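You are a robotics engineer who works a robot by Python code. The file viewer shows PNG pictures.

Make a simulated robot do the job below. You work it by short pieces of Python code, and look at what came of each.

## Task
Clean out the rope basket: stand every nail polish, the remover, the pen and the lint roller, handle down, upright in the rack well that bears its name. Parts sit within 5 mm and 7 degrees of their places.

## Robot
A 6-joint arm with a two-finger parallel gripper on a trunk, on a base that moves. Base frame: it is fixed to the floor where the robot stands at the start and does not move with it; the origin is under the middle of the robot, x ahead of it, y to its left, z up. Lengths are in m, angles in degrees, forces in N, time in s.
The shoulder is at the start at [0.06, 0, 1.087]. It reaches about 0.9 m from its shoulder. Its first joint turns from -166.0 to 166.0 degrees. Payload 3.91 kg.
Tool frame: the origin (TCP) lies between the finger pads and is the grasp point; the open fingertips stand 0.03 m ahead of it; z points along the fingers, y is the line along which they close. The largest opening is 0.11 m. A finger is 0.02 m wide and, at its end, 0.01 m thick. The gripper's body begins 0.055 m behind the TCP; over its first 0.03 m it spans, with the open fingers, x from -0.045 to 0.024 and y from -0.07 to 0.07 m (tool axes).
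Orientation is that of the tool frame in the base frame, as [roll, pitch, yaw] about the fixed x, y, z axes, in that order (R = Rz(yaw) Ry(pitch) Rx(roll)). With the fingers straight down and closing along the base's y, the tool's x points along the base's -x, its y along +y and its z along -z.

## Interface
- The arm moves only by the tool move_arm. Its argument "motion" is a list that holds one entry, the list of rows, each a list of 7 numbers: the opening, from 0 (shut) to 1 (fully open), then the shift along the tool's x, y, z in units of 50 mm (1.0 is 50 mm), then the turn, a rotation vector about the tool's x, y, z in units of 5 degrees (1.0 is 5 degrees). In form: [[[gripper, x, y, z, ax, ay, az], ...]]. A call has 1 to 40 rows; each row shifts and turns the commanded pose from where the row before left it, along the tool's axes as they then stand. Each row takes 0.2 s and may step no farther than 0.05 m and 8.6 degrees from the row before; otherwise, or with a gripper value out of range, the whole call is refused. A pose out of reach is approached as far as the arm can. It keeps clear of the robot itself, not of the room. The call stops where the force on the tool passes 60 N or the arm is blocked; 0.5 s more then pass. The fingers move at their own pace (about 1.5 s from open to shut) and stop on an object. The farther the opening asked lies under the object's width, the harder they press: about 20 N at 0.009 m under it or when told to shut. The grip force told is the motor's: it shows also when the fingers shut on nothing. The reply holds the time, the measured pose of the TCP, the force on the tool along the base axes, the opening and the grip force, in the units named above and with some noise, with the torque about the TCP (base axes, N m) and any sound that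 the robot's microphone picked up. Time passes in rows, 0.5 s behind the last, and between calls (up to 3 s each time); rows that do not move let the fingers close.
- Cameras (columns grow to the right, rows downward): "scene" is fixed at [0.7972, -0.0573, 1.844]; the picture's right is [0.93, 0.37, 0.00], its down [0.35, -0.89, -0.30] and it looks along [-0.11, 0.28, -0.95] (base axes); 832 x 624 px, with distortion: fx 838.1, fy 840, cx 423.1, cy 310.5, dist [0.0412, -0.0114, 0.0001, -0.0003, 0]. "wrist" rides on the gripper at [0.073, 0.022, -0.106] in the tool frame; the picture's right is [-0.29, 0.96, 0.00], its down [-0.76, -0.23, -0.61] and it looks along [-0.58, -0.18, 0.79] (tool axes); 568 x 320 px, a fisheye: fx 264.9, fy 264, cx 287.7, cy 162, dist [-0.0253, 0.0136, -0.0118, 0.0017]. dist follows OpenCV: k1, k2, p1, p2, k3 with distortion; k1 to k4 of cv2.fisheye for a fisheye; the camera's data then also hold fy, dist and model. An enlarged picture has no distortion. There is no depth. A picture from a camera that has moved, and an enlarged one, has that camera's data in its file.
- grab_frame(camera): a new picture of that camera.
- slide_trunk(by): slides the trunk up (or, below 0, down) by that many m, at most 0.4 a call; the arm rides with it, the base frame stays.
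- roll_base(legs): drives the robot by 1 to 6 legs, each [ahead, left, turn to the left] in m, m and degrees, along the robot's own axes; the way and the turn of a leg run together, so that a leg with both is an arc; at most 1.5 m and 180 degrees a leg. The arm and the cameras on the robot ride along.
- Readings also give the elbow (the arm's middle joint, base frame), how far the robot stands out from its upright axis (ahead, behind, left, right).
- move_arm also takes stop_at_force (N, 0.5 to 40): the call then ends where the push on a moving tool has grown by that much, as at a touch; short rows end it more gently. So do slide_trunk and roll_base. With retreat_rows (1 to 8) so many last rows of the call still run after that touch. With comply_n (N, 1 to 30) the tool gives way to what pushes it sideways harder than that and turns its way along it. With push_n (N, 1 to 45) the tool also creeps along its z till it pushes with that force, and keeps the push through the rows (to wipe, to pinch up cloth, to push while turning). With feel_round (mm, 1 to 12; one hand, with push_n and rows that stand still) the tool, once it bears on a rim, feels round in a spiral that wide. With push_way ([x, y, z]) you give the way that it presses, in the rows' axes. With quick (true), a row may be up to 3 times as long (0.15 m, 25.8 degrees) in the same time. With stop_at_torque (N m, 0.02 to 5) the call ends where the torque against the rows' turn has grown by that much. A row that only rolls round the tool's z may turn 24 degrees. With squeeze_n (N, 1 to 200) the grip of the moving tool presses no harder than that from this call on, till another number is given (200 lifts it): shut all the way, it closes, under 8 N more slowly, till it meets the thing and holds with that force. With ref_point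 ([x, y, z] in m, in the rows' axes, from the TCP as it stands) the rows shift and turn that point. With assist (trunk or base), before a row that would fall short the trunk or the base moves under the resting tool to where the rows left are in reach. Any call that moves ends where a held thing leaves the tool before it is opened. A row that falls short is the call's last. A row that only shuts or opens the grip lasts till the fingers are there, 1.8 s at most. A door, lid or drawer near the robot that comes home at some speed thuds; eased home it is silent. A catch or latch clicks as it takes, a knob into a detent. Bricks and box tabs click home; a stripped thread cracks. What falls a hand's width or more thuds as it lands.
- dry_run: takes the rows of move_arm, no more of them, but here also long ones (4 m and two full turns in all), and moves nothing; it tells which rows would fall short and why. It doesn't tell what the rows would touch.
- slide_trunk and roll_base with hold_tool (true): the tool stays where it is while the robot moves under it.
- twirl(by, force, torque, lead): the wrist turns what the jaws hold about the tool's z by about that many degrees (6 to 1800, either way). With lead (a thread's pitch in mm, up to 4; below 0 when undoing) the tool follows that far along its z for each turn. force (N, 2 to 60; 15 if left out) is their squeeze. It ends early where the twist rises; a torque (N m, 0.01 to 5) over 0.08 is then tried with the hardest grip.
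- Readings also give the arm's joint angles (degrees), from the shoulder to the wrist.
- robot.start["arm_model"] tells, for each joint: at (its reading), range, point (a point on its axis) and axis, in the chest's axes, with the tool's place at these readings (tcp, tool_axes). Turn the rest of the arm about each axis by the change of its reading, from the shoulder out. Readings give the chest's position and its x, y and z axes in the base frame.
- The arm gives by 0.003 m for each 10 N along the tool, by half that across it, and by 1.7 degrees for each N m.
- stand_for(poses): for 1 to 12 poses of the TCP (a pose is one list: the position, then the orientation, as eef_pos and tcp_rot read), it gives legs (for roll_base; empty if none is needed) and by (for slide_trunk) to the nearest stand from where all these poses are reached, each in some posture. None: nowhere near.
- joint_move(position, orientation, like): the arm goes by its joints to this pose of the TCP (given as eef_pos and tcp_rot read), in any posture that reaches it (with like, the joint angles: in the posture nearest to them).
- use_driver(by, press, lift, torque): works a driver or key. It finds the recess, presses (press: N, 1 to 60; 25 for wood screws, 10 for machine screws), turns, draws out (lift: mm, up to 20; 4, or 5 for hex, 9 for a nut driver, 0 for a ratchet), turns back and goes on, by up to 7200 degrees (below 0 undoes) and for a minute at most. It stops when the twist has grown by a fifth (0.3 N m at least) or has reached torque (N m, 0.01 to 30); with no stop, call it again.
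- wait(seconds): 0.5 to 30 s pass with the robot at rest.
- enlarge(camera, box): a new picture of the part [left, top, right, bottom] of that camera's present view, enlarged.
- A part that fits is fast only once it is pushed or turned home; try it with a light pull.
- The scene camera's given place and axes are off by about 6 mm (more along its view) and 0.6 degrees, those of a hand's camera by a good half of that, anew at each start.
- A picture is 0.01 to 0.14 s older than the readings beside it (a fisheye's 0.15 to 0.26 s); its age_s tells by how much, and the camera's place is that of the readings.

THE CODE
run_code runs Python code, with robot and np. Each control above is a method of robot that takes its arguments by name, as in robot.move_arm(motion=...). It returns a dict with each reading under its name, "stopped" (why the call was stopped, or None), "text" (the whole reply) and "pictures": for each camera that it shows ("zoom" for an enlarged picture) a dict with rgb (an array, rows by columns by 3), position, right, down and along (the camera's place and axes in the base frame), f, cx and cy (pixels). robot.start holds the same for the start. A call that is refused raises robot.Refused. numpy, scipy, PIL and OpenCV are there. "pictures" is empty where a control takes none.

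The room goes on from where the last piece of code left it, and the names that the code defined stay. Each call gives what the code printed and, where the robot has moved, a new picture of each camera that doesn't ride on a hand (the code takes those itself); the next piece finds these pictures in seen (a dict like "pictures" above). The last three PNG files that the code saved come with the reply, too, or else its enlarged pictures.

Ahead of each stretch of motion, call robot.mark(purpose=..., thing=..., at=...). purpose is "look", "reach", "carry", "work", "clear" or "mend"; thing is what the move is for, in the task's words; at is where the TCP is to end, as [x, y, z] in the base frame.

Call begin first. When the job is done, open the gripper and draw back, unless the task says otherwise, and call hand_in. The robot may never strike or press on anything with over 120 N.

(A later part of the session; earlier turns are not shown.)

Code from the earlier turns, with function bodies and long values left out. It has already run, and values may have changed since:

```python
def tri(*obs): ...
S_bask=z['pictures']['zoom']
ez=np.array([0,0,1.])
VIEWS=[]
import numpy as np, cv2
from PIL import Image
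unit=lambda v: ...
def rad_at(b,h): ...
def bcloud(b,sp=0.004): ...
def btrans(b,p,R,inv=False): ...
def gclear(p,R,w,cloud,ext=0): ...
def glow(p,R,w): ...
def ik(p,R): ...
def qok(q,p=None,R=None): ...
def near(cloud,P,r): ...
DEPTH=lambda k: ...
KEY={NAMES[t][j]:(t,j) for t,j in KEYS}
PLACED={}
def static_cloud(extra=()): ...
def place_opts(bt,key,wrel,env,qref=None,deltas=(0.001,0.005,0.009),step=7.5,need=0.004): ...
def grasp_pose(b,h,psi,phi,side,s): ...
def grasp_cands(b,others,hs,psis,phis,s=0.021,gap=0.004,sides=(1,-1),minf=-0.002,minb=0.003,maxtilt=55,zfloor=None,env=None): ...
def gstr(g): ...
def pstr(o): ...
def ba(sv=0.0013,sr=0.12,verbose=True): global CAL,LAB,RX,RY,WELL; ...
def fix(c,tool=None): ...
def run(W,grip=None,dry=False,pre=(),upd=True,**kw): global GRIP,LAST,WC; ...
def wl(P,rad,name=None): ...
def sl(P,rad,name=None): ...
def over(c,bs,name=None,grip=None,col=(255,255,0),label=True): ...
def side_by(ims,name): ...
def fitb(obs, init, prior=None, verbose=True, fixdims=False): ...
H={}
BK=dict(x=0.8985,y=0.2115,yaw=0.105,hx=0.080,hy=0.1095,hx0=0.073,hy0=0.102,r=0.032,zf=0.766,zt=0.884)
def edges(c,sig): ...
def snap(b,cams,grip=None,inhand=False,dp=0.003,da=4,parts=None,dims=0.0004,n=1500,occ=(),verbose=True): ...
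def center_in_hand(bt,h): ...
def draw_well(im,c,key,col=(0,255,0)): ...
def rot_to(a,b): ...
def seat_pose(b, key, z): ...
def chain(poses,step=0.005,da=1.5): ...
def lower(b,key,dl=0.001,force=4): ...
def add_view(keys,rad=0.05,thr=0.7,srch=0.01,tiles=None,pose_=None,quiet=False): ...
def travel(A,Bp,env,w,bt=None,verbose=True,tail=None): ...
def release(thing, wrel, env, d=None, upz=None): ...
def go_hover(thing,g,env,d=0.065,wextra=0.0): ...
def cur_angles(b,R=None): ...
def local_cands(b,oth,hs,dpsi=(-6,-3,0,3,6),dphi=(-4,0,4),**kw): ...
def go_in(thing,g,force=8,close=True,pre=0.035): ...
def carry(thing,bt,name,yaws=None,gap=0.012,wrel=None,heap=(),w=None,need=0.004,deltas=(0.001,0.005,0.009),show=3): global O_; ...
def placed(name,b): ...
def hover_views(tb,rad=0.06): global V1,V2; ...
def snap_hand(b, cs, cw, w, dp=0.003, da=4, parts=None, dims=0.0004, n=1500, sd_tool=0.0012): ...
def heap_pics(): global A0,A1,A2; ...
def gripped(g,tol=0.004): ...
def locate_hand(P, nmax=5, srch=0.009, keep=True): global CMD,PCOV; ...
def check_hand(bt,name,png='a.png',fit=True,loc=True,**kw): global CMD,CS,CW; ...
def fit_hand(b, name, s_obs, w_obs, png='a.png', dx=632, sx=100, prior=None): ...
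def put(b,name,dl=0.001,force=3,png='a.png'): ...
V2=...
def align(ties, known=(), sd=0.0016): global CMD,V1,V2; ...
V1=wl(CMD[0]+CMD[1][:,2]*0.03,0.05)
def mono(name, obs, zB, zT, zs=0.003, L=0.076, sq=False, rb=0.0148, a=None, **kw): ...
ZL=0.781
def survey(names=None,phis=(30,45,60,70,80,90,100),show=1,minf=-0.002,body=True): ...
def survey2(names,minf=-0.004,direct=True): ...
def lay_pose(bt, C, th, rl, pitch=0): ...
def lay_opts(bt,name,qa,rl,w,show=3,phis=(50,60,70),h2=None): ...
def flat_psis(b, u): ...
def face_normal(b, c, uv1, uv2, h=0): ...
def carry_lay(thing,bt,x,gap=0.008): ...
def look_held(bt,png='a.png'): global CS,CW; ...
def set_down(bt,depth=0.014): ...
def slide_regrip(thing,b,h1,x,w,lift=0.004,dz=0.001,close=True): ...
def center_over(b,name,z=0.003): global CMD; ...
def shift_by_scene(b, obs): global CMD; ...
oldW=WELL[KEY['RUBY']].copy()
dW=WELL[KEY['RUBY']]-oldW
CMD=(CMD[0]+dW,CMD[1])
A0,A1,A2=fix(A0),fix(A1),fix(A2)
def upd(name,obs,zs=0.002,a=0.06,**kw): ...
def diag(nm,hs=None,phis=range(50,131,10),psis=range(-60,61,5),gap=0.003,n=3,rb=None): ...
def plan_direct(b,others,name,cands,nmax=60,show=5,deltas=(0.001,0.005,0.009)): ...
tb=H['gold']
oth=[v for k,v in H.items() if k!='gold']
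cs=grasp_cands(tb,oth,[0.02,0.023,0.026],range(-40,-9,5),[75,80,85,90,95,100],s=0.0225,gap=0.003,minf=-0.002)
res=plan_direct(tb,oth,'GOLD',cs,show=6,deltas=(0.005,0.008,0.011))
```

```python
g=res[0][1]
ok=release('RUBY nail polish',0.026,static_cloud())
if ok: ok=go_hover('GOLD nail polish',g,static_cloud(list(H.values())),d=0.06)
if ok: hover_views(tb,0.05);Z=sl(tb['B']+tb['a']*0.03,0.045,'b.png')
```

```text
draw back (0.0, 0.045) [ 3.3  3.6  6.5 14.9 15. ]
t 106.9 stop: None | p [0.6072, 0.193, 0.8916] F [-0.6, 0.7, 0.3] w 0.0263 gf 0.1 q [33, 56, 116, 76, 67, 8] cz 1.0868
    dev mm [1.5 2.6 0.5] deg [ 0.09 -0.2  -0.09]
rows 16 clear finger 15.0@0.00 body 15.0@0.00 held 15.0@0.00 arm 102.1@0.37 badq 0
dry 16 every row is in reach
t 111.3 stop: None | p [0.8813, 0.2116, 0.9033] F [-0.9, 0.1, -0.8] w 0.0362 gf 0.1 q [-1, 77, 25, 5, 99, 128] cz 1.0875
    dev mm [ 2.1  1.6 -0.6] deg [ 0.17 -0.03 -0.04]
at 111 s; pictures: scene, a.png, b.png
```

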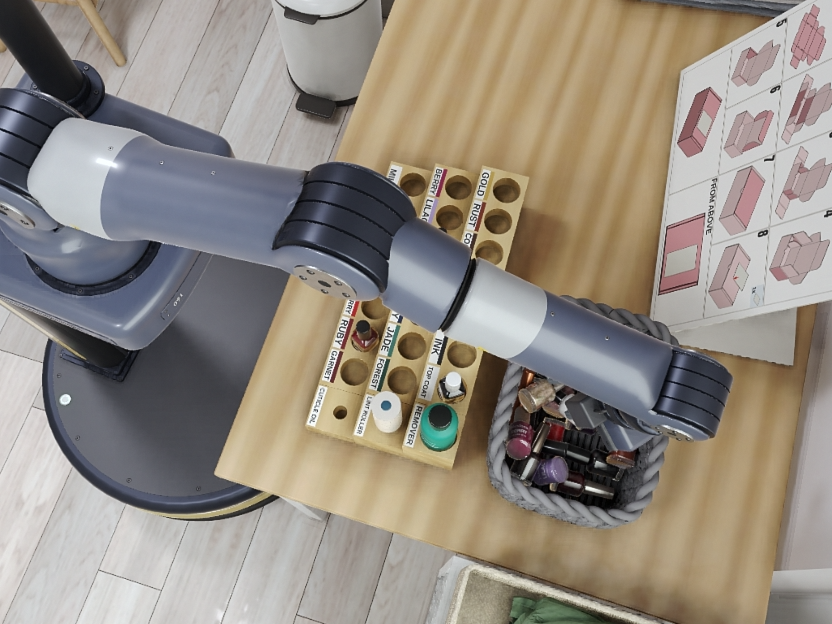

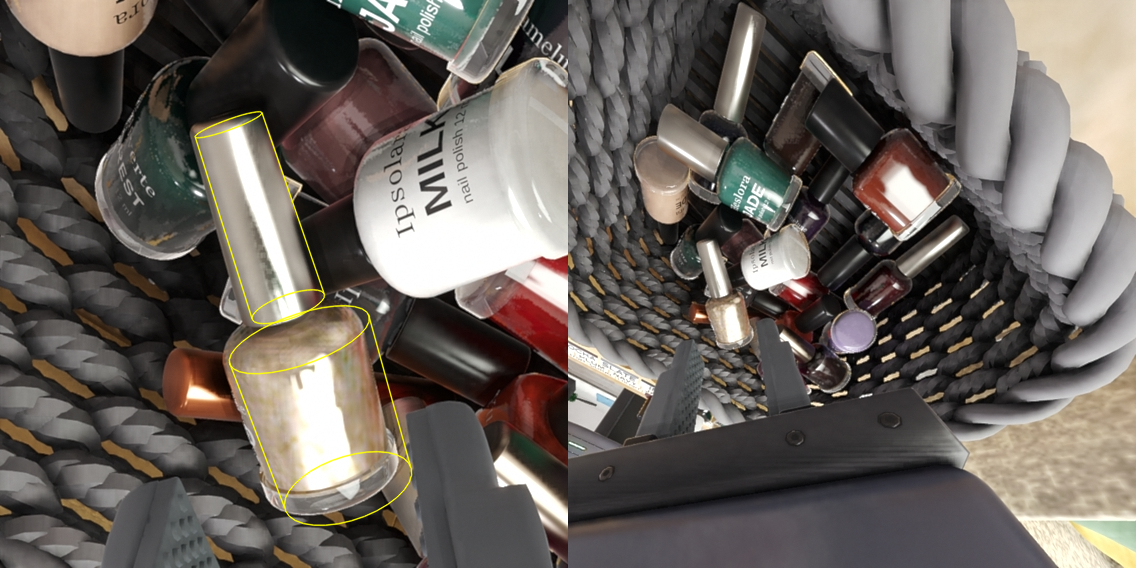

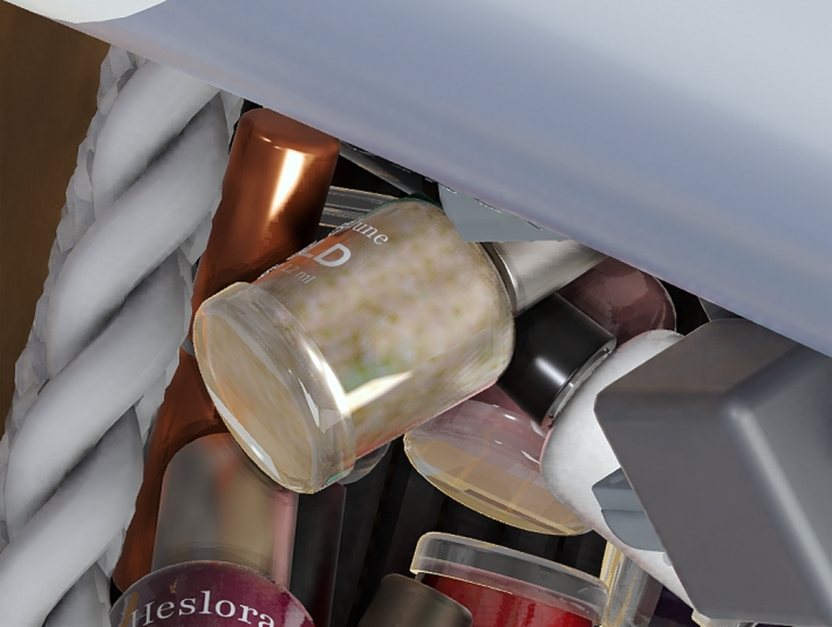

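```python
align([(A1,(305,283),V1,(227,122)),(Z,(268,395),V1,(333,485)),(A1,(312,455),V1,(405,232)),(A1,(380,492),V1,(470,195))])
H['gold']=fitb([(Z,'b0',(198,312),(312,490)),(A1,'c0',(137,330),(180,400)),(A1,'c1',(288,253),(321,312)),(V1,'c1',(192,132),(262,110)),(V1,'c0',(246,316),(324,294)),(V1,'b0',(265,495),(398,455))],H['gold'],dict(hb=0.0001))
print(tri((Z,(290,125)),(V1,(174,381))))
H['pen']=fitb([(Z,'c1',(242,115),(340,140)),(V1,'c1',(176,348),(172,415)),(V1,'cs',(225,352),(232,420)),(Z,'cs',(200,270),(310,230)),(Z,'bs',(150,430),(125,540))],H['pen'],dict(L=0.01,rb=0.0005))
H['milk']=fitb([(A1,'b0',(432,505),(338,640)),(A1,'c0',(255,412),(203,487)),(V1,'c0',(352,200),(378,278)),(V1,'bs',(430,120),(470,290)),(V2,'b0',(228,228),(240,275))],H['milk'],dict(hb=0.0001))
H['rust']=fitb([(A0,'b0',(557,452)),(A1,'c0',(610,622),(715,630)),(A1,'c1',(633,495),(725,508)),(V2,'b0',(364,212)),(V2,'c0',(287,172),(318,133)),(V2,'c1',(240,122),(268,82))],H['rust'],dict(hb=0.0001))
H['jade']=fitb([(A1,'c1',(469,128),(566,138)),(A1,'c0',(443,283),(545,295)),(A1,'b0',(386,485),(533,515)),(V2,'c1',(102,104),(90,140)),(V2,'c0',(160,143),(146,180)),(V2,'b0',(230,180),(208,228))],H['jade'],dict(hb=0.0001))
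tb=H['gold'];oth=[v for k,v in H.items() if k!='gold']
side_by([over(Z,[tb,H['pen'],H['milk']],label=False)[:,100:700],over(V1,[tb,H['pen'],H['milk'],H['forest']],label=False)],'a.png')
cs=local_cands(tb,oth,[0.024,0.026,0.028],dpsi=(-9,-6,-3,0,3,6),dphi=(-9,-6,-3,0,3),s=0.0225,gap=0.003,minf=-0.003);print(len(cs));res=plan_direct(tb,oth,'GOLD',cs,show=6,deltas=(0.005,0.008,0.011))
```

```text
hand shift [-2.  -0.2 -0.3] res [ 0.6  0.6 -0.4 -1.2] before [ 0.2 -0.2 -1.3 -2.2]
gold B[0.8336 0.1989 0.8321] T[0.8788 0.257  0.8222] elev-8 L74.2 rb15.1 hb36.0 rc7.8/6.4 hc40.3 cost 4.5 sdB [0.9 0.8 1.7] sda [0.8 1.9]
(array([0.8251, 0.239 , 0.8283]), [0.3, 0.3])
pen B[0.8371 0.1475 0.7654] T[0.8249 0.2389 0.8281] elev34 L111.5 rb8.0 hb80.0 rc7.1/7.2 hc82.0 cost 2.0 sdB [1.6 8.8 7.5] sda [0.8 3.5]
milk B[0.9109 0.2092 0.8216] T[0.8436 0.2367 0.8078] elev-11 L74.0 rb14.6 hb34.3 rc8.1/8.5 hc38.9 cost 12.0 sdB [1.2 0.7 1.2] sda [0.9 2.5]
rust B[0.9657 0.1753 0.8182] T[0.9596 0.2458 0.8108] elev-6 L71.2 rb15.0 hb36.0 rc8.8/8.0 hc43.0 cost 15.9 sdB [1.  0.8 2.5] sda [1.  3.3]
jade B[0.9206 0.231  0.8081] T[0.9085 0.3046 0.8104] elev2 L74.5 rb13.3 hb36.0 rc9.2/8.7 hc42.1 cost 8.9 sdB [0.4 0.8 1.4] sda [0.4 1.6]
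18
11.0 h26 psi-20 phi88 side-1 tilt22 w36 fs5.3 fo-1.9 db15.0 q[-2, 77, 35, 5, 89, 129] sc6.2 || yaw-30 dl8 df4.9 db15.0 wd0.45 q[-58, 78, 80, -91, 88, -22] sc7.9
10.6 h26 psi-20 phi91 side-1 tilt21 w36 fs5.2 fo-1.7 db15.0 q[-1, 76, 38, 7, 85, 128] sc6.3 || yaw-30 dl11 df6.7 db15.0 wd0.45 q[-58, 80, 79, -92, 91, -21] sc7.5
10.6 h26 psi-23 phi91 side-1 tilt24 w36 fs5.0 fo-1.6 db15.0 q[0, 78, 34, 9, 90, 128] sc6.2 || yaw-30 dl11 df6.7 db15.0 wd0.45 q[-58, 80, 79, -92, 91, -21] sc7.5
10.4 h28 psi-20 phi91 side-1 tilt21 w36 fs5.5 fo-2.9 db15.0 q[-1, 76, 37, 7, 86, 128] sc4.9 || yaw-30 dl8 df5.7 db15.0 wd0.45 q[-58, 80, 79, -92, 91, -21] sc8.7
10.3 h28 psi-23 phi91 side-1 tilt24 w36 fs5.7 fo-2.8 db15.0 q[0, 78, 34, 9, 90, 128] sc4.7 || yaw-30 dl8 df5.7 db15.0 wd0.45 q[-58, 80, 79, -92, 91, -21] sc8.7
10.1 h28 psi-17 phi91 side-1 tilt18 w36 fs4.8 fo-2.9 db15.0 q[-2, 74, 41, 6, 82, 129] sc4.6 || yaw-30 dl8 df5.7 db15.0 wd0.45 q[-58, 80, 79, -92, 91, -21] sc8.7
at 111 s; pictures: a.png
```

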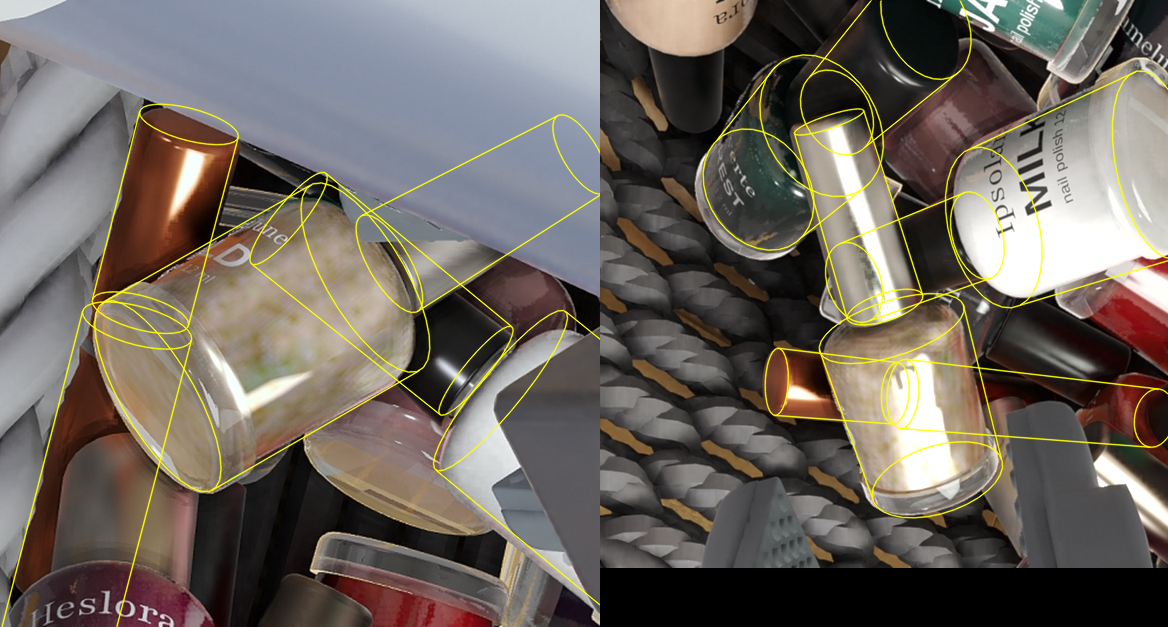

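```python
src=r'''
def grasp(thing,tb,g,force=6,tol=0.0035):
    ok=go_in(thing,g,force=force,close=False)
    short=(g['p']-CMD[0])@g['R'][:,2]
    if not ok:
        print('short by %.1f mm'%(short*1e3))
        if short>tol: return None
    run([CMD],0.0,upd=False)
    if not gripped(g): return None
    return center_in_hand(btrans(tb,*CMD,inv=True),g['h'])
'''
open('mot11.py','w').write(src);exec(src)
g=res[0][1]
bt=grasp('GOLD nail polish',tb,g);ok=bt is not None
if ok:
    H.pop('gold');ok=carry('GOLD nail polish',bt,'GOLD',gap=0.010,deltas=(0.005,0.008,0.011))
if ok: b=check_hand(bt,'GOLD',fit=False);heap_pics()
else: V=wl(CMD[0]+CMD[1][:,2]*0.03,0.05);over(V,[tb],'a.png',label=False)
```

```text
t 114.0 stop: None | p [0.8607, 0.217, 0.8525] F [1.7, 2.1, 2.0] w 0.0362 gf 0.1 q [-2, 77, 35, 6, 89, 129] cz 1.0875
    dev mm [ 2.7 -1.1  2.1] deg [ 0.07 -0.14 -0.26]
t 114.6 stop: None | p [0.8592, 0.2165, 0.8505] F [0.3, 0.3, 0.8] w 0.0293 gf 20.2 q [-2, 77, 35, 6, 89, 129] cz 1.0875
    mean force: [0.6, 0.57, 1.39]
    dev mm [ 0.5 -0.9 -0.3] deg [ 0.12  0.02 -0.2 ]
yaw-30 dl8 df5.2 db15.0 wd0.45 q[-59, 78, 80, -91, 88, -22] sc5.1
yaw-38 dl8 df5.2 db15.0 wd0.48 q[-59, 80, 73, -84, 91, -26] sc5.0
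yaw-45 dl8 df5.2 db15.0 wd0.51 q[-58, 82, 67, -78, 95, -31] sc5.0
rows 36 clear finger 7.4@0.00 body 15.0@0.00 held 3.5@0.00 arm 82.6@1.00 badq 0
dry 36 every row is in reach
t 122.7 stop: None | p [0.6936, 0.4645, 0.8829] F [0.4, 0.2, -0.6] w 0.0295 gf 19.8 q [-59, 75, 82, -91, 88, -23] cz 1.0863
    dev mm [-1.7  1.1  0. ] deg [0.01 0.1  0.07]
labels 15 cost 0.5 hand-cmd [-0.4 -0.7  0.8] hand-meas [-0.3 -0.8  0.8] sd [0.3 0.3 0.4]
foot off well [-2.1  0.4 10.8] lean 0.1
at 123 s; pictures: scene, a.png, b.png, c.png
```

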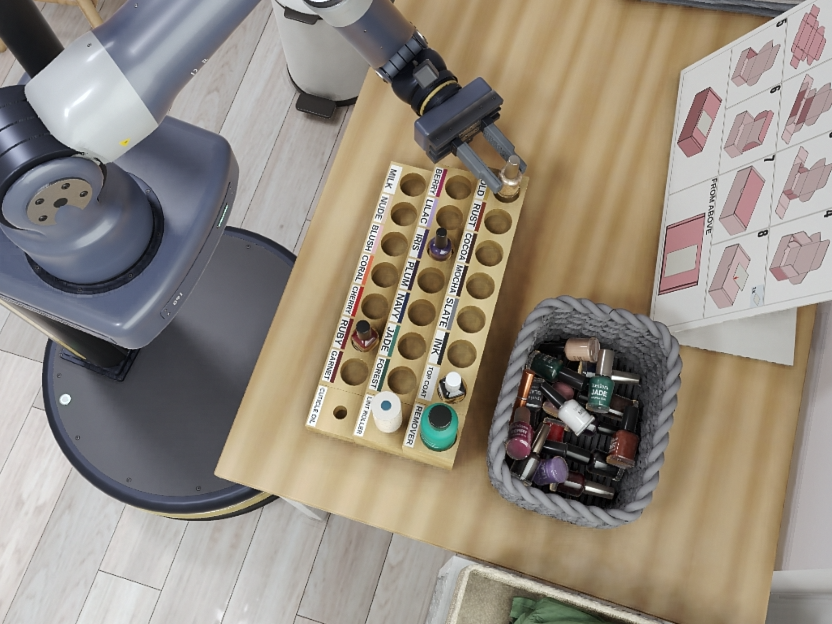

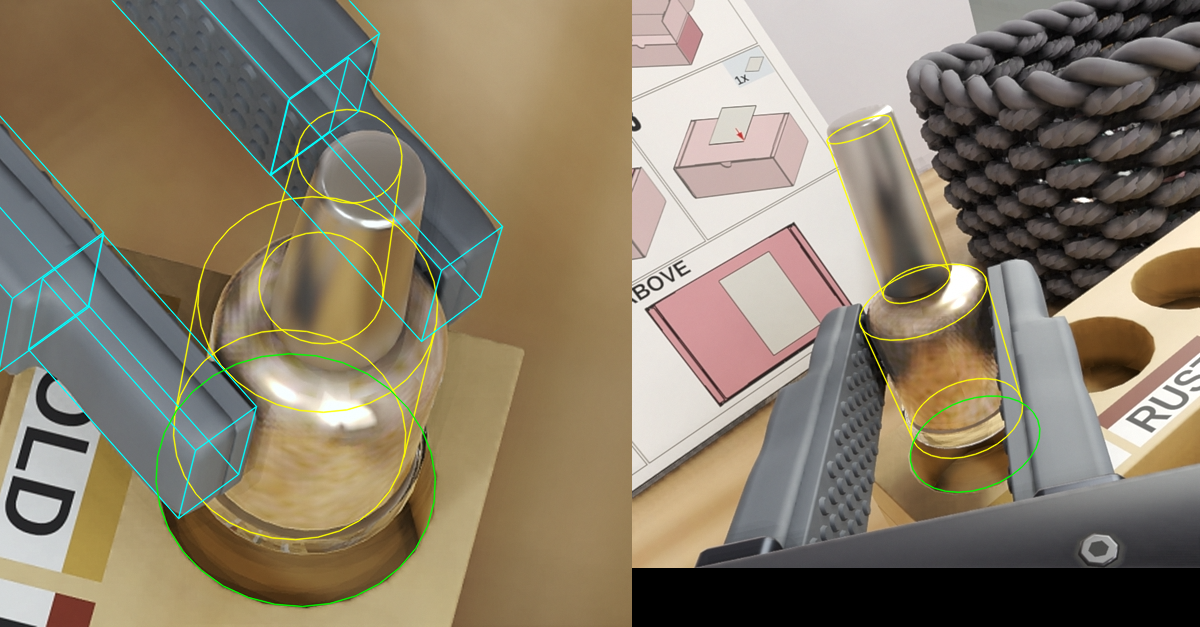

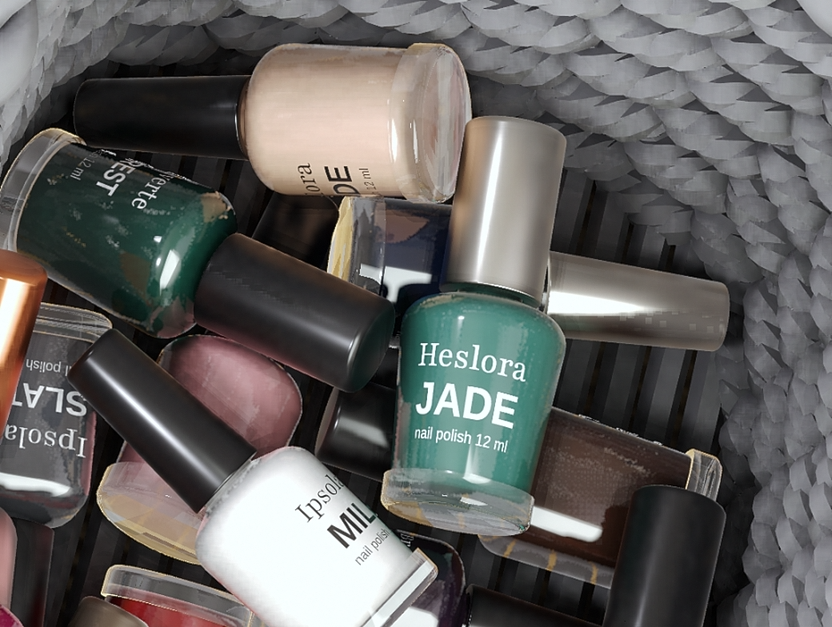

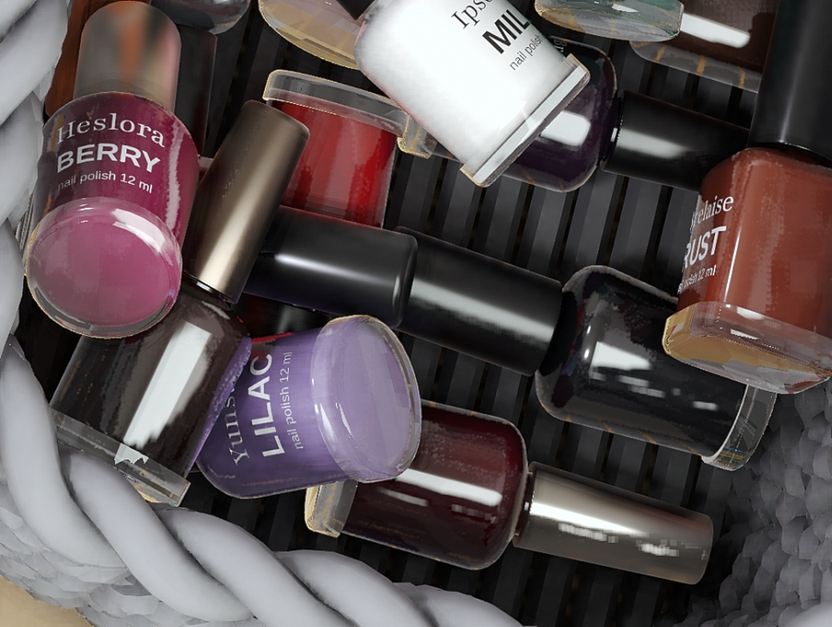

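```python
b=fit_hand(b,'GOLD',[('b0a',(215,507),(260,545),(315,554),(385,526),(424,462)),('c1a',(320,178),(372,130),(426,177))],[('b0a',(916,433),(950,451),(1000,436)),('c1',(828,130),(893,108)),('c0',(882,292),(952,272))],png='b.png')
key=KEY['GOLD'];env=static_cloud()
for z in(-0.008,-0.010,-0.012,-0.014): print(z,np.round(np.array(gclear(*seat_pose(b,key,z),0.037,env))*1e3,1))
```

```text
gold B[0.7174 0.4505 0.8543] T[0.7185 0.4495 0.9305] elev89 L76.2 rb14.4 hb36.0 rc8.2/6.5 hc40.1 cost 3.7 sdB [0.4 0.3 0.8] sda [0.4 0.4]
foot off well [ 0.7 -0.8  9.3] lean 1.1
-0.008 [ 9.5 15. ]
-0.01 [ 7.5 15. ]
-0.012 [ 5.5 15. ]
-0.014 [ 3.5 15. ]
at 123 s; pictures: b.png
```

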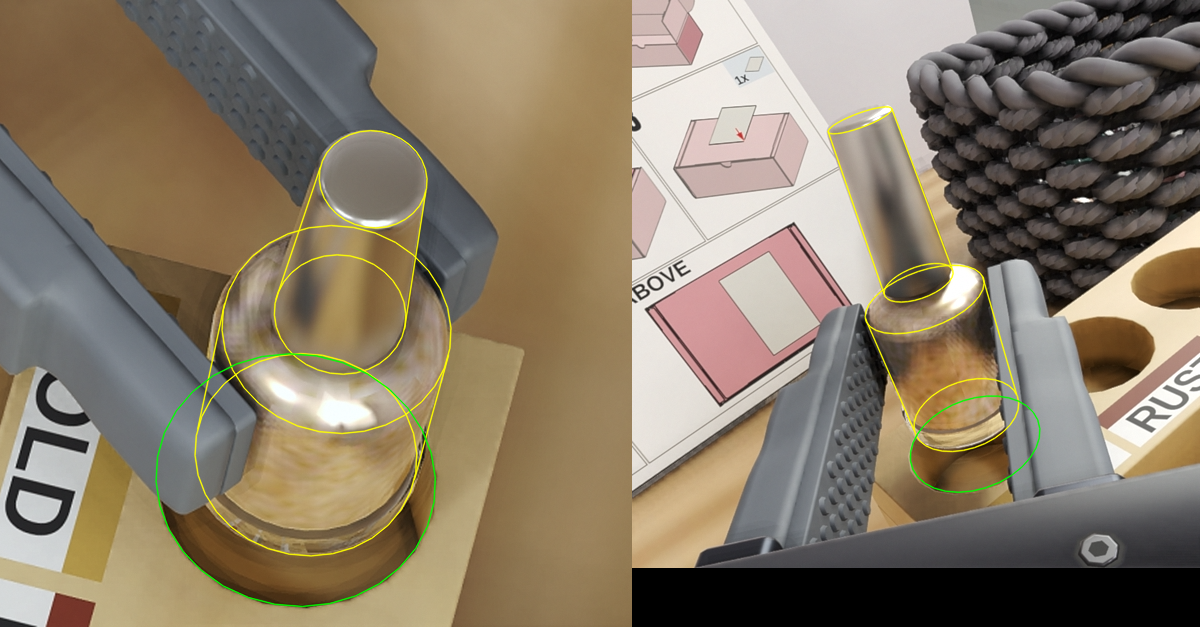

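```python
ok,bt=put(b,'GOLD',dl=0.005,png=None)
H['milk']=fitb([(A2,'b0',(587,62),(478,186)),(A1,'c0',(255,450),(203,512)),(A1,'c1',(112,328),(68,380))],H['milk'],dict(z=(0.809,0.004),L=0.001,hb=0.0001))
H['slate']=mono('slate',[(A1,'b0',(45,318)),(A1,'bs',(100,400),(88,490)),(A2,'c1',(150,215))],ZL,ZL,a=0.03)
H['blush']=mono('blush',[(A1,'b0',(99,490),(228,565)),(A1,'bs',(300,410),(160,365)),(A1,'c1',(300,190))],ZL+0.002,ZL,a=0.05)
upd('berry',[(A2,'b0',(24,265),(182,270)),(A2,'c0',(76,95),(174,100)),(A2,'c1',(82,35),(180,45))],0.003,0.2)
upd('forest',[(A1,'b0',(58,130),(0,258)),(A1,'c0',(238,235),(195,322)),(A1,'c1',(385,302),(350,393))],0.002)
over(A0,list(H.values()),'a.png')
SV=survey2(['milk','jade','forest','berry','nude','slate','mocha'])
```

```text
t 124.5 stop: None | p [0.6917, 0.4668, 0.8595] F [0.8, -0.3, -1.3] w 0.0295 gf 20.5 q [-59, 79, 79, -91, 89, -22] cz 1.0863
    dev mm [0.4 1.  0.4] deg [-0.11  0.03 -0.02]
foot [  0.   0. -14.]
milk B[0.9133 0.2026 0.8111] T[0.8466 0.2335 0.8026] elev-7 L74.1 rb15.9 hb34.3 rc7.7/6.6 hc38.2 cost 1.1 sdB [1.1 1.2 4.9] sda [2.1 7.6]
slate B[0.8369 0.2425 0.7813] T[0.8519 0.1651 0.7809] elev-0 L78.8 rb13.2 hb38.0 rc8.5/8.0 hc41.0 cost 1.5 sdB [0.5 1.3 3.1] sda [0.5 1.7]
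blush B[0.8739 0.2112 0.7831] T[0.8762 0.2866 0.7804] elev-2 L75.4 rb14.1 hb38.0 rc8.5/8.0 hc41.0 cost 4.6 sdB [1.  1.2 3.1] sda [1.3 2.6]
berry B[0.8432 0.1376 0.8539] T[0.8358 0.1914 0.804 ] elev-43 L73.8 rb14.3 hb36.0 rc9.3/9.5 hc53.2 cost 5.1 sdB [0.5 1.  3. ] sda [0.6 1.6]
forest B[0.8257 0.2664 0.7787] T[0.8954 0.2526 0.8086] elev23 L77.1 rb14.0 hb36.0 rc9.4/9.3 hc43.3 cost 0.4 sdB [0.8 0.8 2.1] sda [0.9 2.4]
== milk elev -7
   cap 32 h59 psi10 phi120 side-1 tilt25 w21 fs15.0 fo0.3 db9.9 q[2, 80, 35, 17, 84, 15] sc8.9 | minphi h53 psi-10 phi100 side1 tilt10 w21 fs15.0 fo-2.2 db13.1 q[-7, 73, 47, -7, 68, -144] sc6.3
   body 26 h30 psi0 phi100 side1 tilt3 w38 fs15.0 fo-0.9 db15.0 q[-3, 72, 47, 2, 64, -154] sc8.1 | minphi h30 psi-10 phi80 side1 tilt19 w38 fs15.0 fo-1.6 db6.0 q[-10, 67, 61, -25, 46, -130] sc4.7
   direct 13.6 h30 psi0 phi90 side-1 tilt7 w38 fs15.0 fo-0.9 db10.1 q[-4, 68, 58, -4, 49, 31] sc8.0 || yaw-10 dl9 df9.2 db15.0 wd0.30 q[-75, 85, 99, -96, 90, 5] sc8.5
== jade elev 2
   body 30 h8 psi10 phi90 side1 tilt10 w33 fs15.0 fo-1.9 db15.0 q[-4, 70, 52, 4, 48, -98] sc6.7 | minphi h8 psi10 phi70 side1 tilt21 w33 fs15.0 fo-2.1 db11.7 q[-12, 71, 52, -25, 50, -71] sc6.2
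   direct no direct plan of 29
== forest elev 23
   cap 21 h68 psi-10 phi60 side1 tilt11 w25 fs15.0 fo-0.9 db15.0 q[-3, 75, 43, 11, 68, 5] sc7.9 | minphi h68 psi-10 phi50 side1 tilt19 w25 fs15.0 fo-0.8 db15.0 q[-3, 83, 26, 11, 86, 6] sc7.7
   direct 16.4 h68 psi0 phi60 side1 tilt7 w25 fs15.0 fo-0.3 db7.9 q[-6, 76, 40, 2, 71, 16] sc7.9 || yaw-60 dl1 df12.5 db14.3 wd0.34 q[-28, 56, 110, -84, 60, 164] sc12.5
== berry elev -43
== nude elev -37
== slate elev -0
== mocha elev -3
   body 2 h14 psi-20 phi70 side1 tilt30 w36 fs1.2 fo-3.4 db14.7 q[-2, 81, 30, -20, 92, -83] sc2.0 | minphi h14 psi-20 phi70 side1 tilt30 w36 fs1.2 fo-3.4 db14.7 q[-2, 81, 30, -20, 92, -83] sc2.0
   direct no direct plan of 2
at 125 s; pictures: scene, a.png
```

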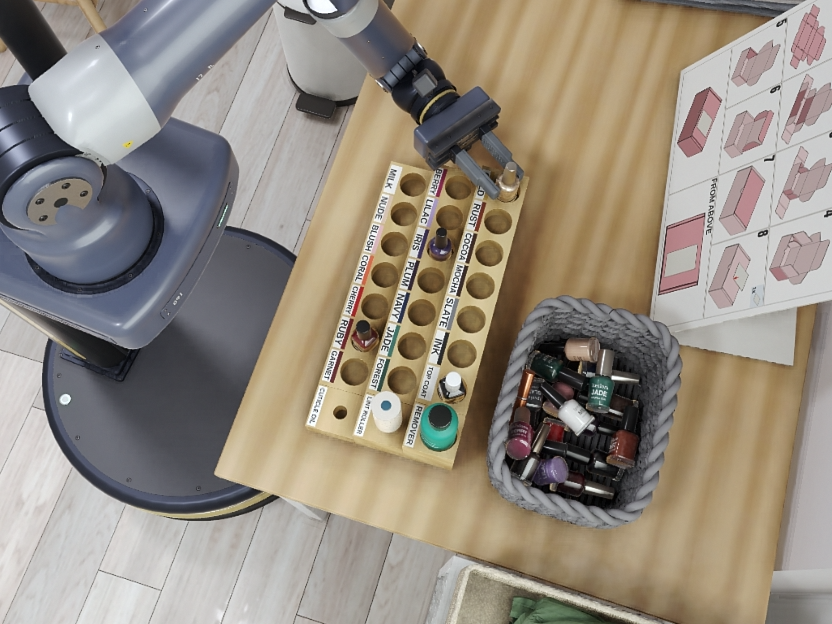

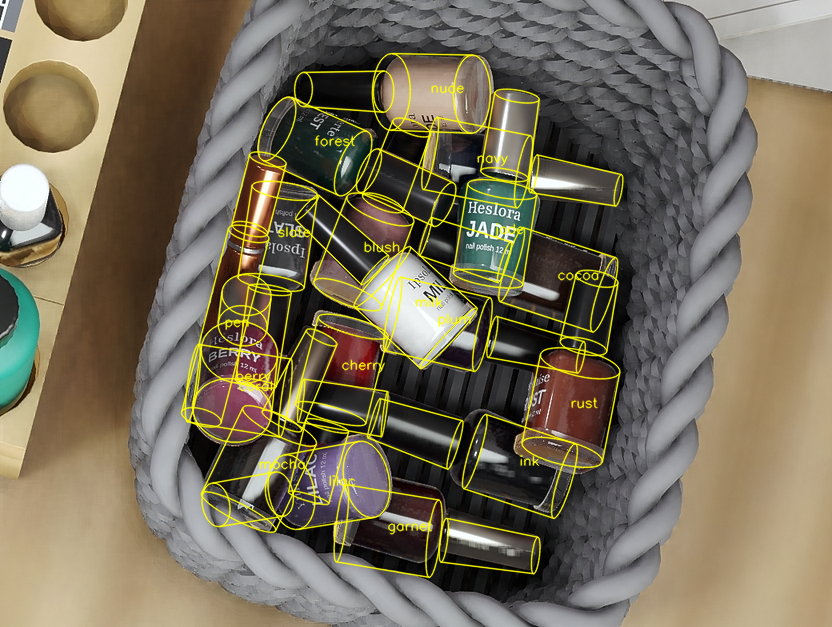

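```python
m_=H['milk'];M=m_['B']+m_['a']*0.02;a=m_['a'].copy();a[2]=0.025;m_['a']=unit(a);m_['B']=M-m_['a']*0.02
H['milk']=fitb([(A2,'b0',(587,62),(478,186)),(A1,'c0',(255,450),(203,512)),(A1,'c1',(112,328),(68,380))],m_,dict(z=(0.8085,0.002),a=0.02,L=0.002,hb=0.0001))
H['berry']['hc']=0.04
tb=H['milk'];oth=[v for k,v in H.items() if k!='milk']
cs=grasp_cands(tb,oth,[0.054,0.058,0.062],range(-20,21,5),range(60,96,5),s=0.022,gap=0.004,minf=-0.002);res=plan_direct(tb,oth,'MILK',cs,show=5)
g=res[0][1]
ok=release('GOLD nail polish',0.039,static_cloud())
if ok: ok=go_hover('MILK nail polish',g,static_cloud(list(H.values())),d=0.06)
if ok: hover_views(tb,0.05);Image.fromarray(sl(WELL[2,0]+ez*0.025,0.045)['rgb']).resize((555,418)).save('b.png')
```

```text
milk B[0.9137 0.2031 0.8081] T[0.8461 0.2318 0.8096] elev1 L73.5 rb16.0 hb34.3 rc7.7/6.5 hc38.0 cost 1.1 sdB [0.8 0.8 2. ] sda [0.7 1.2]
22.2 h54 psi-5 phi90 side-1 tilt5 w23 fs15.0 fo3.3 db7.7 q[-6, 69, 54, -4, 60, 31] sc12.2 || yaw-30 dl1 df6.1 db15.0 wd0.38 q[-74, 82, 88, -77, 92, -9] sc12.5
21.4 h62 psi-10 phi90 side-1 tilt10 w23 fs15.0 fo1.7 db9.7 q[-8, 70, 53, -9, 64, 35] sc11.0 || yaw-60 dl1 df8.7 db15.0 wd0.49 q[-67, 85, 68, -56, 106, -23] sc12.5
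21.1 h58 psi-10 phi90 side-1 tilt10 w23 fs15.0 fo1.7 db11.0 q[-7, 70, 52, -9, 64, 34] sc11.0 || yaw-40 dl1 df5.9 db15.0 wd0.42 q[-72, 82, 82, -69, 96, -15] sc12.4
21.1 h54 psi-10 phi90 side-1 tilt10 w23 fs15.0 fo1.6 db13.2 q[-7, 71, 51, -9, 65, 34] sc10.9 || yaw-30 dl1 df6.1 db15.0 wd0.38 q[-74, 82, 88, -77, 92, -9] sc12.5
20.8 h62 psi-5 phi95 side-1 tilt8 w23 fs15.0 fo1.4 db8.8 q[-5, 71, 50, -2, 66, 29] sc10.6 || yaw-50 dl1 df9.3 db15.0 wd0.45 q[-70, 86, 73, -64, 105, -19] sc12.5
draw back (0.02, 0.03) [ 5.2  5.7  8.5 14.2 15. ]
t 126.2 stop: None | p [0.676, 0.4752, 0.8903] F [0.3, 0.4, 0.4] w 0.0392 gf 0.1 q [-62, 74, 82, -89, 90, -24] cz 1.0863
    dev mm [ 0.4 -0.3  1.1] deg [-0.18  0.07 -0.06]
rows 25 clear finger 11.5@0.03 body 15.0@0.00 held 15.0@0.00 arm 74.5@0.00 badq 0
dry 25 every row is in reach
t 131.7 stop: None | p [0.8703, 0.23, 0.8927] F [-0.2, 0.6, 0.0] w 0.0225 gf 0.1 q [-6, 64, 53, -4, 67, 31] cz 1.0865
    dev mm [ 1.7 -0.   1.2] deg [-0.27  0.08 -0.3 ]
at 132 s; pictures: scene, a.png, b.png
```

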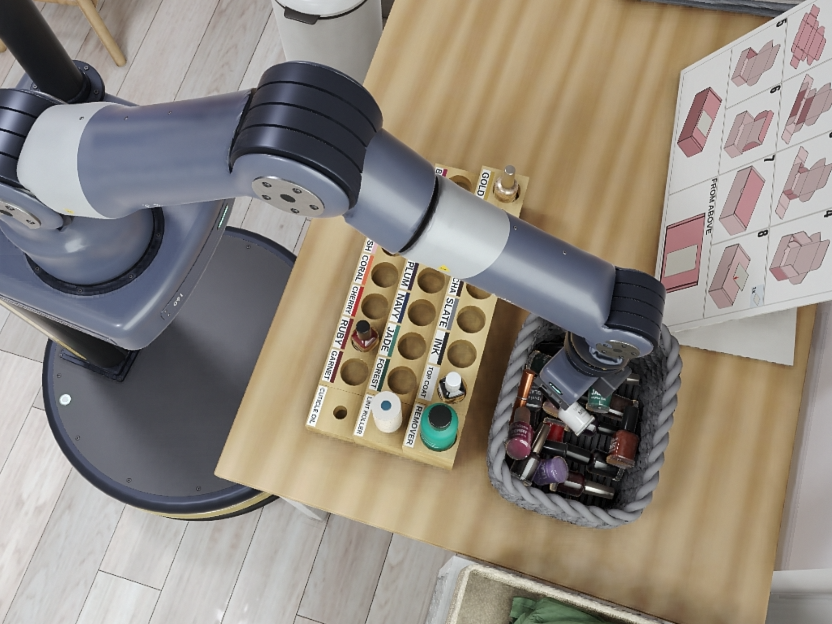

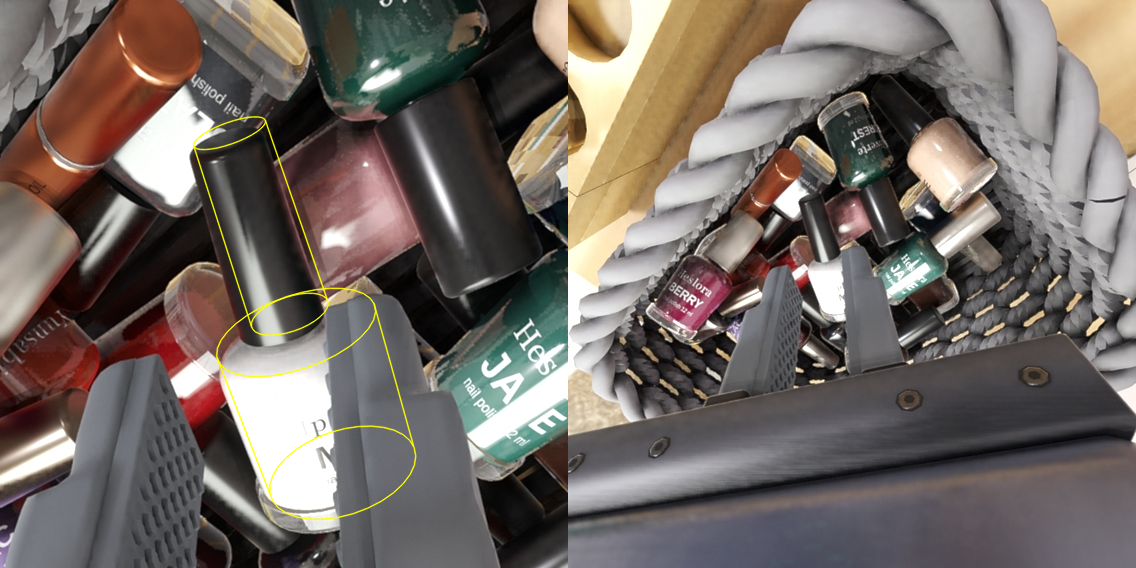

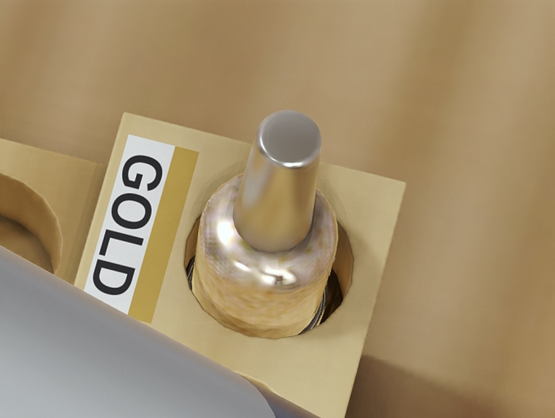

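```python
align([(A1,(90,354),V1,(229,137)),(A1,(430,355),V1,(527,330)),(fix(S_bask),(484,53),V2,(543,201)),(A1,(368,348),V1,(492,275))])
H['milk']=fitb([(A2,'b0',(587,62),(478,186)),(A1,'c0',(255,450),(203,512)),(A1,'c1',(112,328),(68,380)),(V1,'c1',(191,151),(264,122)),(V1,'c0',(243,335),(324,308)),(V1,'b0a',(260,490),(290,528),(330,530))],H['milk'],dict(hb=0.0001))
H['forest']=fitb([(A1,'b0',(58,130),(0,258)),(A1,'c0',(238,235),(195,322)),(A1,'c1',(385,302),(350,393)),(V1,'c0',(378,128),(475,80)),(V1,'c1',(440,290),(541,250)),(V2,'b0',(252,122),(298,97))],H['forest'],dict(hb=0.0001))
H['berry']=fitb([(A2,'b0',(24,265),(182,270)),(A2,'cs',(76,90),(174,95),(82,40),(180,50)),(V2,'b0',(79,310),(128,341)),(V2,'c0',(130,250),(165,270)),(V2,'c1',(168,212),(196,232))],H['berry'],dict(hb=0.0001))
H['nude']=fitb([(A1,'b0',(432,43),(422,203)),(A1,'c0',(247,76),(244,160)),(A1,'c1',(82,78),(80,148)),(V2,'b0',(428,160),(385,208)),(V2,'c0',(365,118),(340,142)),(V2,'c1',(325,80),(305,97))],H['nude'],dict(hb=0.0001))
H['pen']=fitb([(A0,'c1',(252,160),(293,168)),(V1,'c1',(120,5),(200,60)),(V1,'c0',(38,115),(105,165)),(A0,'c0',(230,222),(272,232)),(A0,'bs',(215,285),(205,330))],H['pen'],dict(L=0.01,rb=0.0005,hc=0.02))
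H['pen']['hb']=H['pen']['hc']-0.001
over(V2,[H[k] for k in('milk','forest','berry','nude','pen','jade')],'b.png',label=False)
tb=H['milk'];oth=[v for k,v in H.items() if k!='milk']
cs=local_cands(tb,oth,[0.054,0.057,0.06],s=0.022,gap=0.004);res=plan_direct(tb,oth,'MILK',cs,show=3);g=res[0][1]
bt=grasp('MILK nail polish',tb,g);ok=bt is not None
if ok:
    H.pop('milk');ok=carry('MILK nail polish',bt,'MILK',gap=0.010)
if ok: b=check_hand(bt,'MILK',fit=False);A0=sl([0.9,0.21,0.80],0.125,'c.png')
else: V=wl(CMD[0]+CMD[1][:,2]*0.03,0.05);over(V,[tb],'a.png',label=False)
```

```text
hand shift [-0.8  1.6  0.5] res [-0.   0.3  0.3 -0.5] before [-0.5  0.7  1.8 -0.2]
milk B[0.9129 0.2023 0.8119] T[0.8461 0.2321 0.8083] elev-3 L73.2 rb16.1 hb34.3 rc7.9/6.6 hc37.7 cost 2.2 sdB [0.7 0.4 1.5] sda [0.5 1.9]
forest B[0.8266 0.2674 0.775 ] T[0.8955 0.2536 0.8053] elev23 L76.5 rb14.0 hb36.0 rc9.5/9.6 hc43.6 cost 1.8 sdB [0.8 0.4 1.7] sda [0.4 1.7]
berry B[0.8433 0.1375 0.855 ] T[0.8345 0.1951 0.8103] elev-38 L73.5 rb14.7 hb36.0 rc9.8/9.3 hc43.9 cost 9.5 sdB [0.6 0.8 1.2] sda [1.1 8.5]
nude B[0.8953 0.3024 0.8027] T[0.8315 0.2893 0.7691] elev-27 L73.3 rb15.2 hb36.0 rc8.2/6.7 hc39.9 cost 10.1 sdB [1.8 0.7 2.2] sda [0.7 2.5]
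pen B[0.8378 0.132  0.798 ] T[0.826  0.239  0.8227] elev13 L110.5 rb8.0 hb80.0 rc7.3/7.4 hc84.6 cost 10.0 sdB [ 1.5  9.  10.5] sda [0.9 7.2]
22.1 h57 psi-8 phi94 side-1 tilt8 w23 fs15.0 fo2.1 db8.9 q[-7, 70, 53, -7, 63, 35] sc11.1 || yaw-30 dl1 df6.8 db15.0 wd0.38 q[-74, 84, 87, -77, 96, -9] sc12.5
21.4 h57 psi-5 phi94 side-1 tilt5 w23 fs15.0 fo3.1 db5.7 q[-6, 69, 55, -5, 60, 32] sc10.5 || yaw-30 dl1 df6.8 db15.0 wd0.38 q[-74, 84, 87, -77, 96, -9] sc12.5
21.3 h60 psi-8 phi94 side-1 tilt8 w23 fs15.0 fo1.9 db7.9 q[-7, 70, 53, -7, 62, 35] sc10.2 || yaw-50 dl1 df7.3 db15.0 wd0.45 q[-70, 86, 73, -64, 104, -19] sc12.5
t 135.3 stop: stopped in row 14: the force on the tool changed by as much as was asked; the commanded pose now lies on the row's line, as far along as the tool got | p [0.8631, 0.2272, 0.8319] F [-1.2, 0.0, 2.7] w 0.0225 gf 0.1 q [-7, 70, 53, -7, 62, 34] cz 1.0865
    stopped in row 14: the force on the tool changed by as much as was asked; the commanded pose now lies on the row's line, as far along as the tool got
   !! dev mm [ 1.  -1.3  0.8] deg [ 0.28 -0.35  0.31]
short by 0.7 mm
t 135.9 stop: None | p [0.8634, 0.2274, 0.8326] F [0.8, 0.2, 0.9] w 0.0143 gf 19.7 q [-7, 70, 53, -7, 62, 34] cz 1.0864
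    mean force: [-0.2, 0.19, 1.55]
    dev mm [-0.4  0.3 -0.1] deg [-0.03  0.07  0.03]
yaw-30 dl1 df6.3 db15.0 wd0.38 q[-74, 84, 87, -77, 96, -9] sc11.1
yaw-22 dl1 df7.5 db15.0 wd0.35 q[-75, 84, 92, -84, 94, -4] sc11.0
yaw-15 dl1 df9.8 db15.0 wd0.32 q[-75, 85, 97, -90, 94, 1] sc10.8
rows 26 clear finger 15.0@0.00 body 9.5@0.00 held 8.2@0.99 arm 39.5@1.00 badq 0
dry 26 every row is in reach
t 142.5 stop: None | p [0.5703, 0.449, 0.8569] F [-0.3, 1.2, -0.2] w 0.0143 gf 19.6 q [-74, 80, 90, -77, 96, -10] cz 1.0879
    dev mm [ 0.3 -0.1 -0.4] deg [-0.15  0.34 -0.17]
labels 7 cost 0.4 hand-cmd [-0.9 -0.  -0.9] hand-meas [-0.9 -0.  -0.9] sd [0.4 0.3 0.3]
foot off well [-1.  -0.3  8.6] lean 0.4
at 143 s; pictures: scene, b.png, a.png, c.png
```

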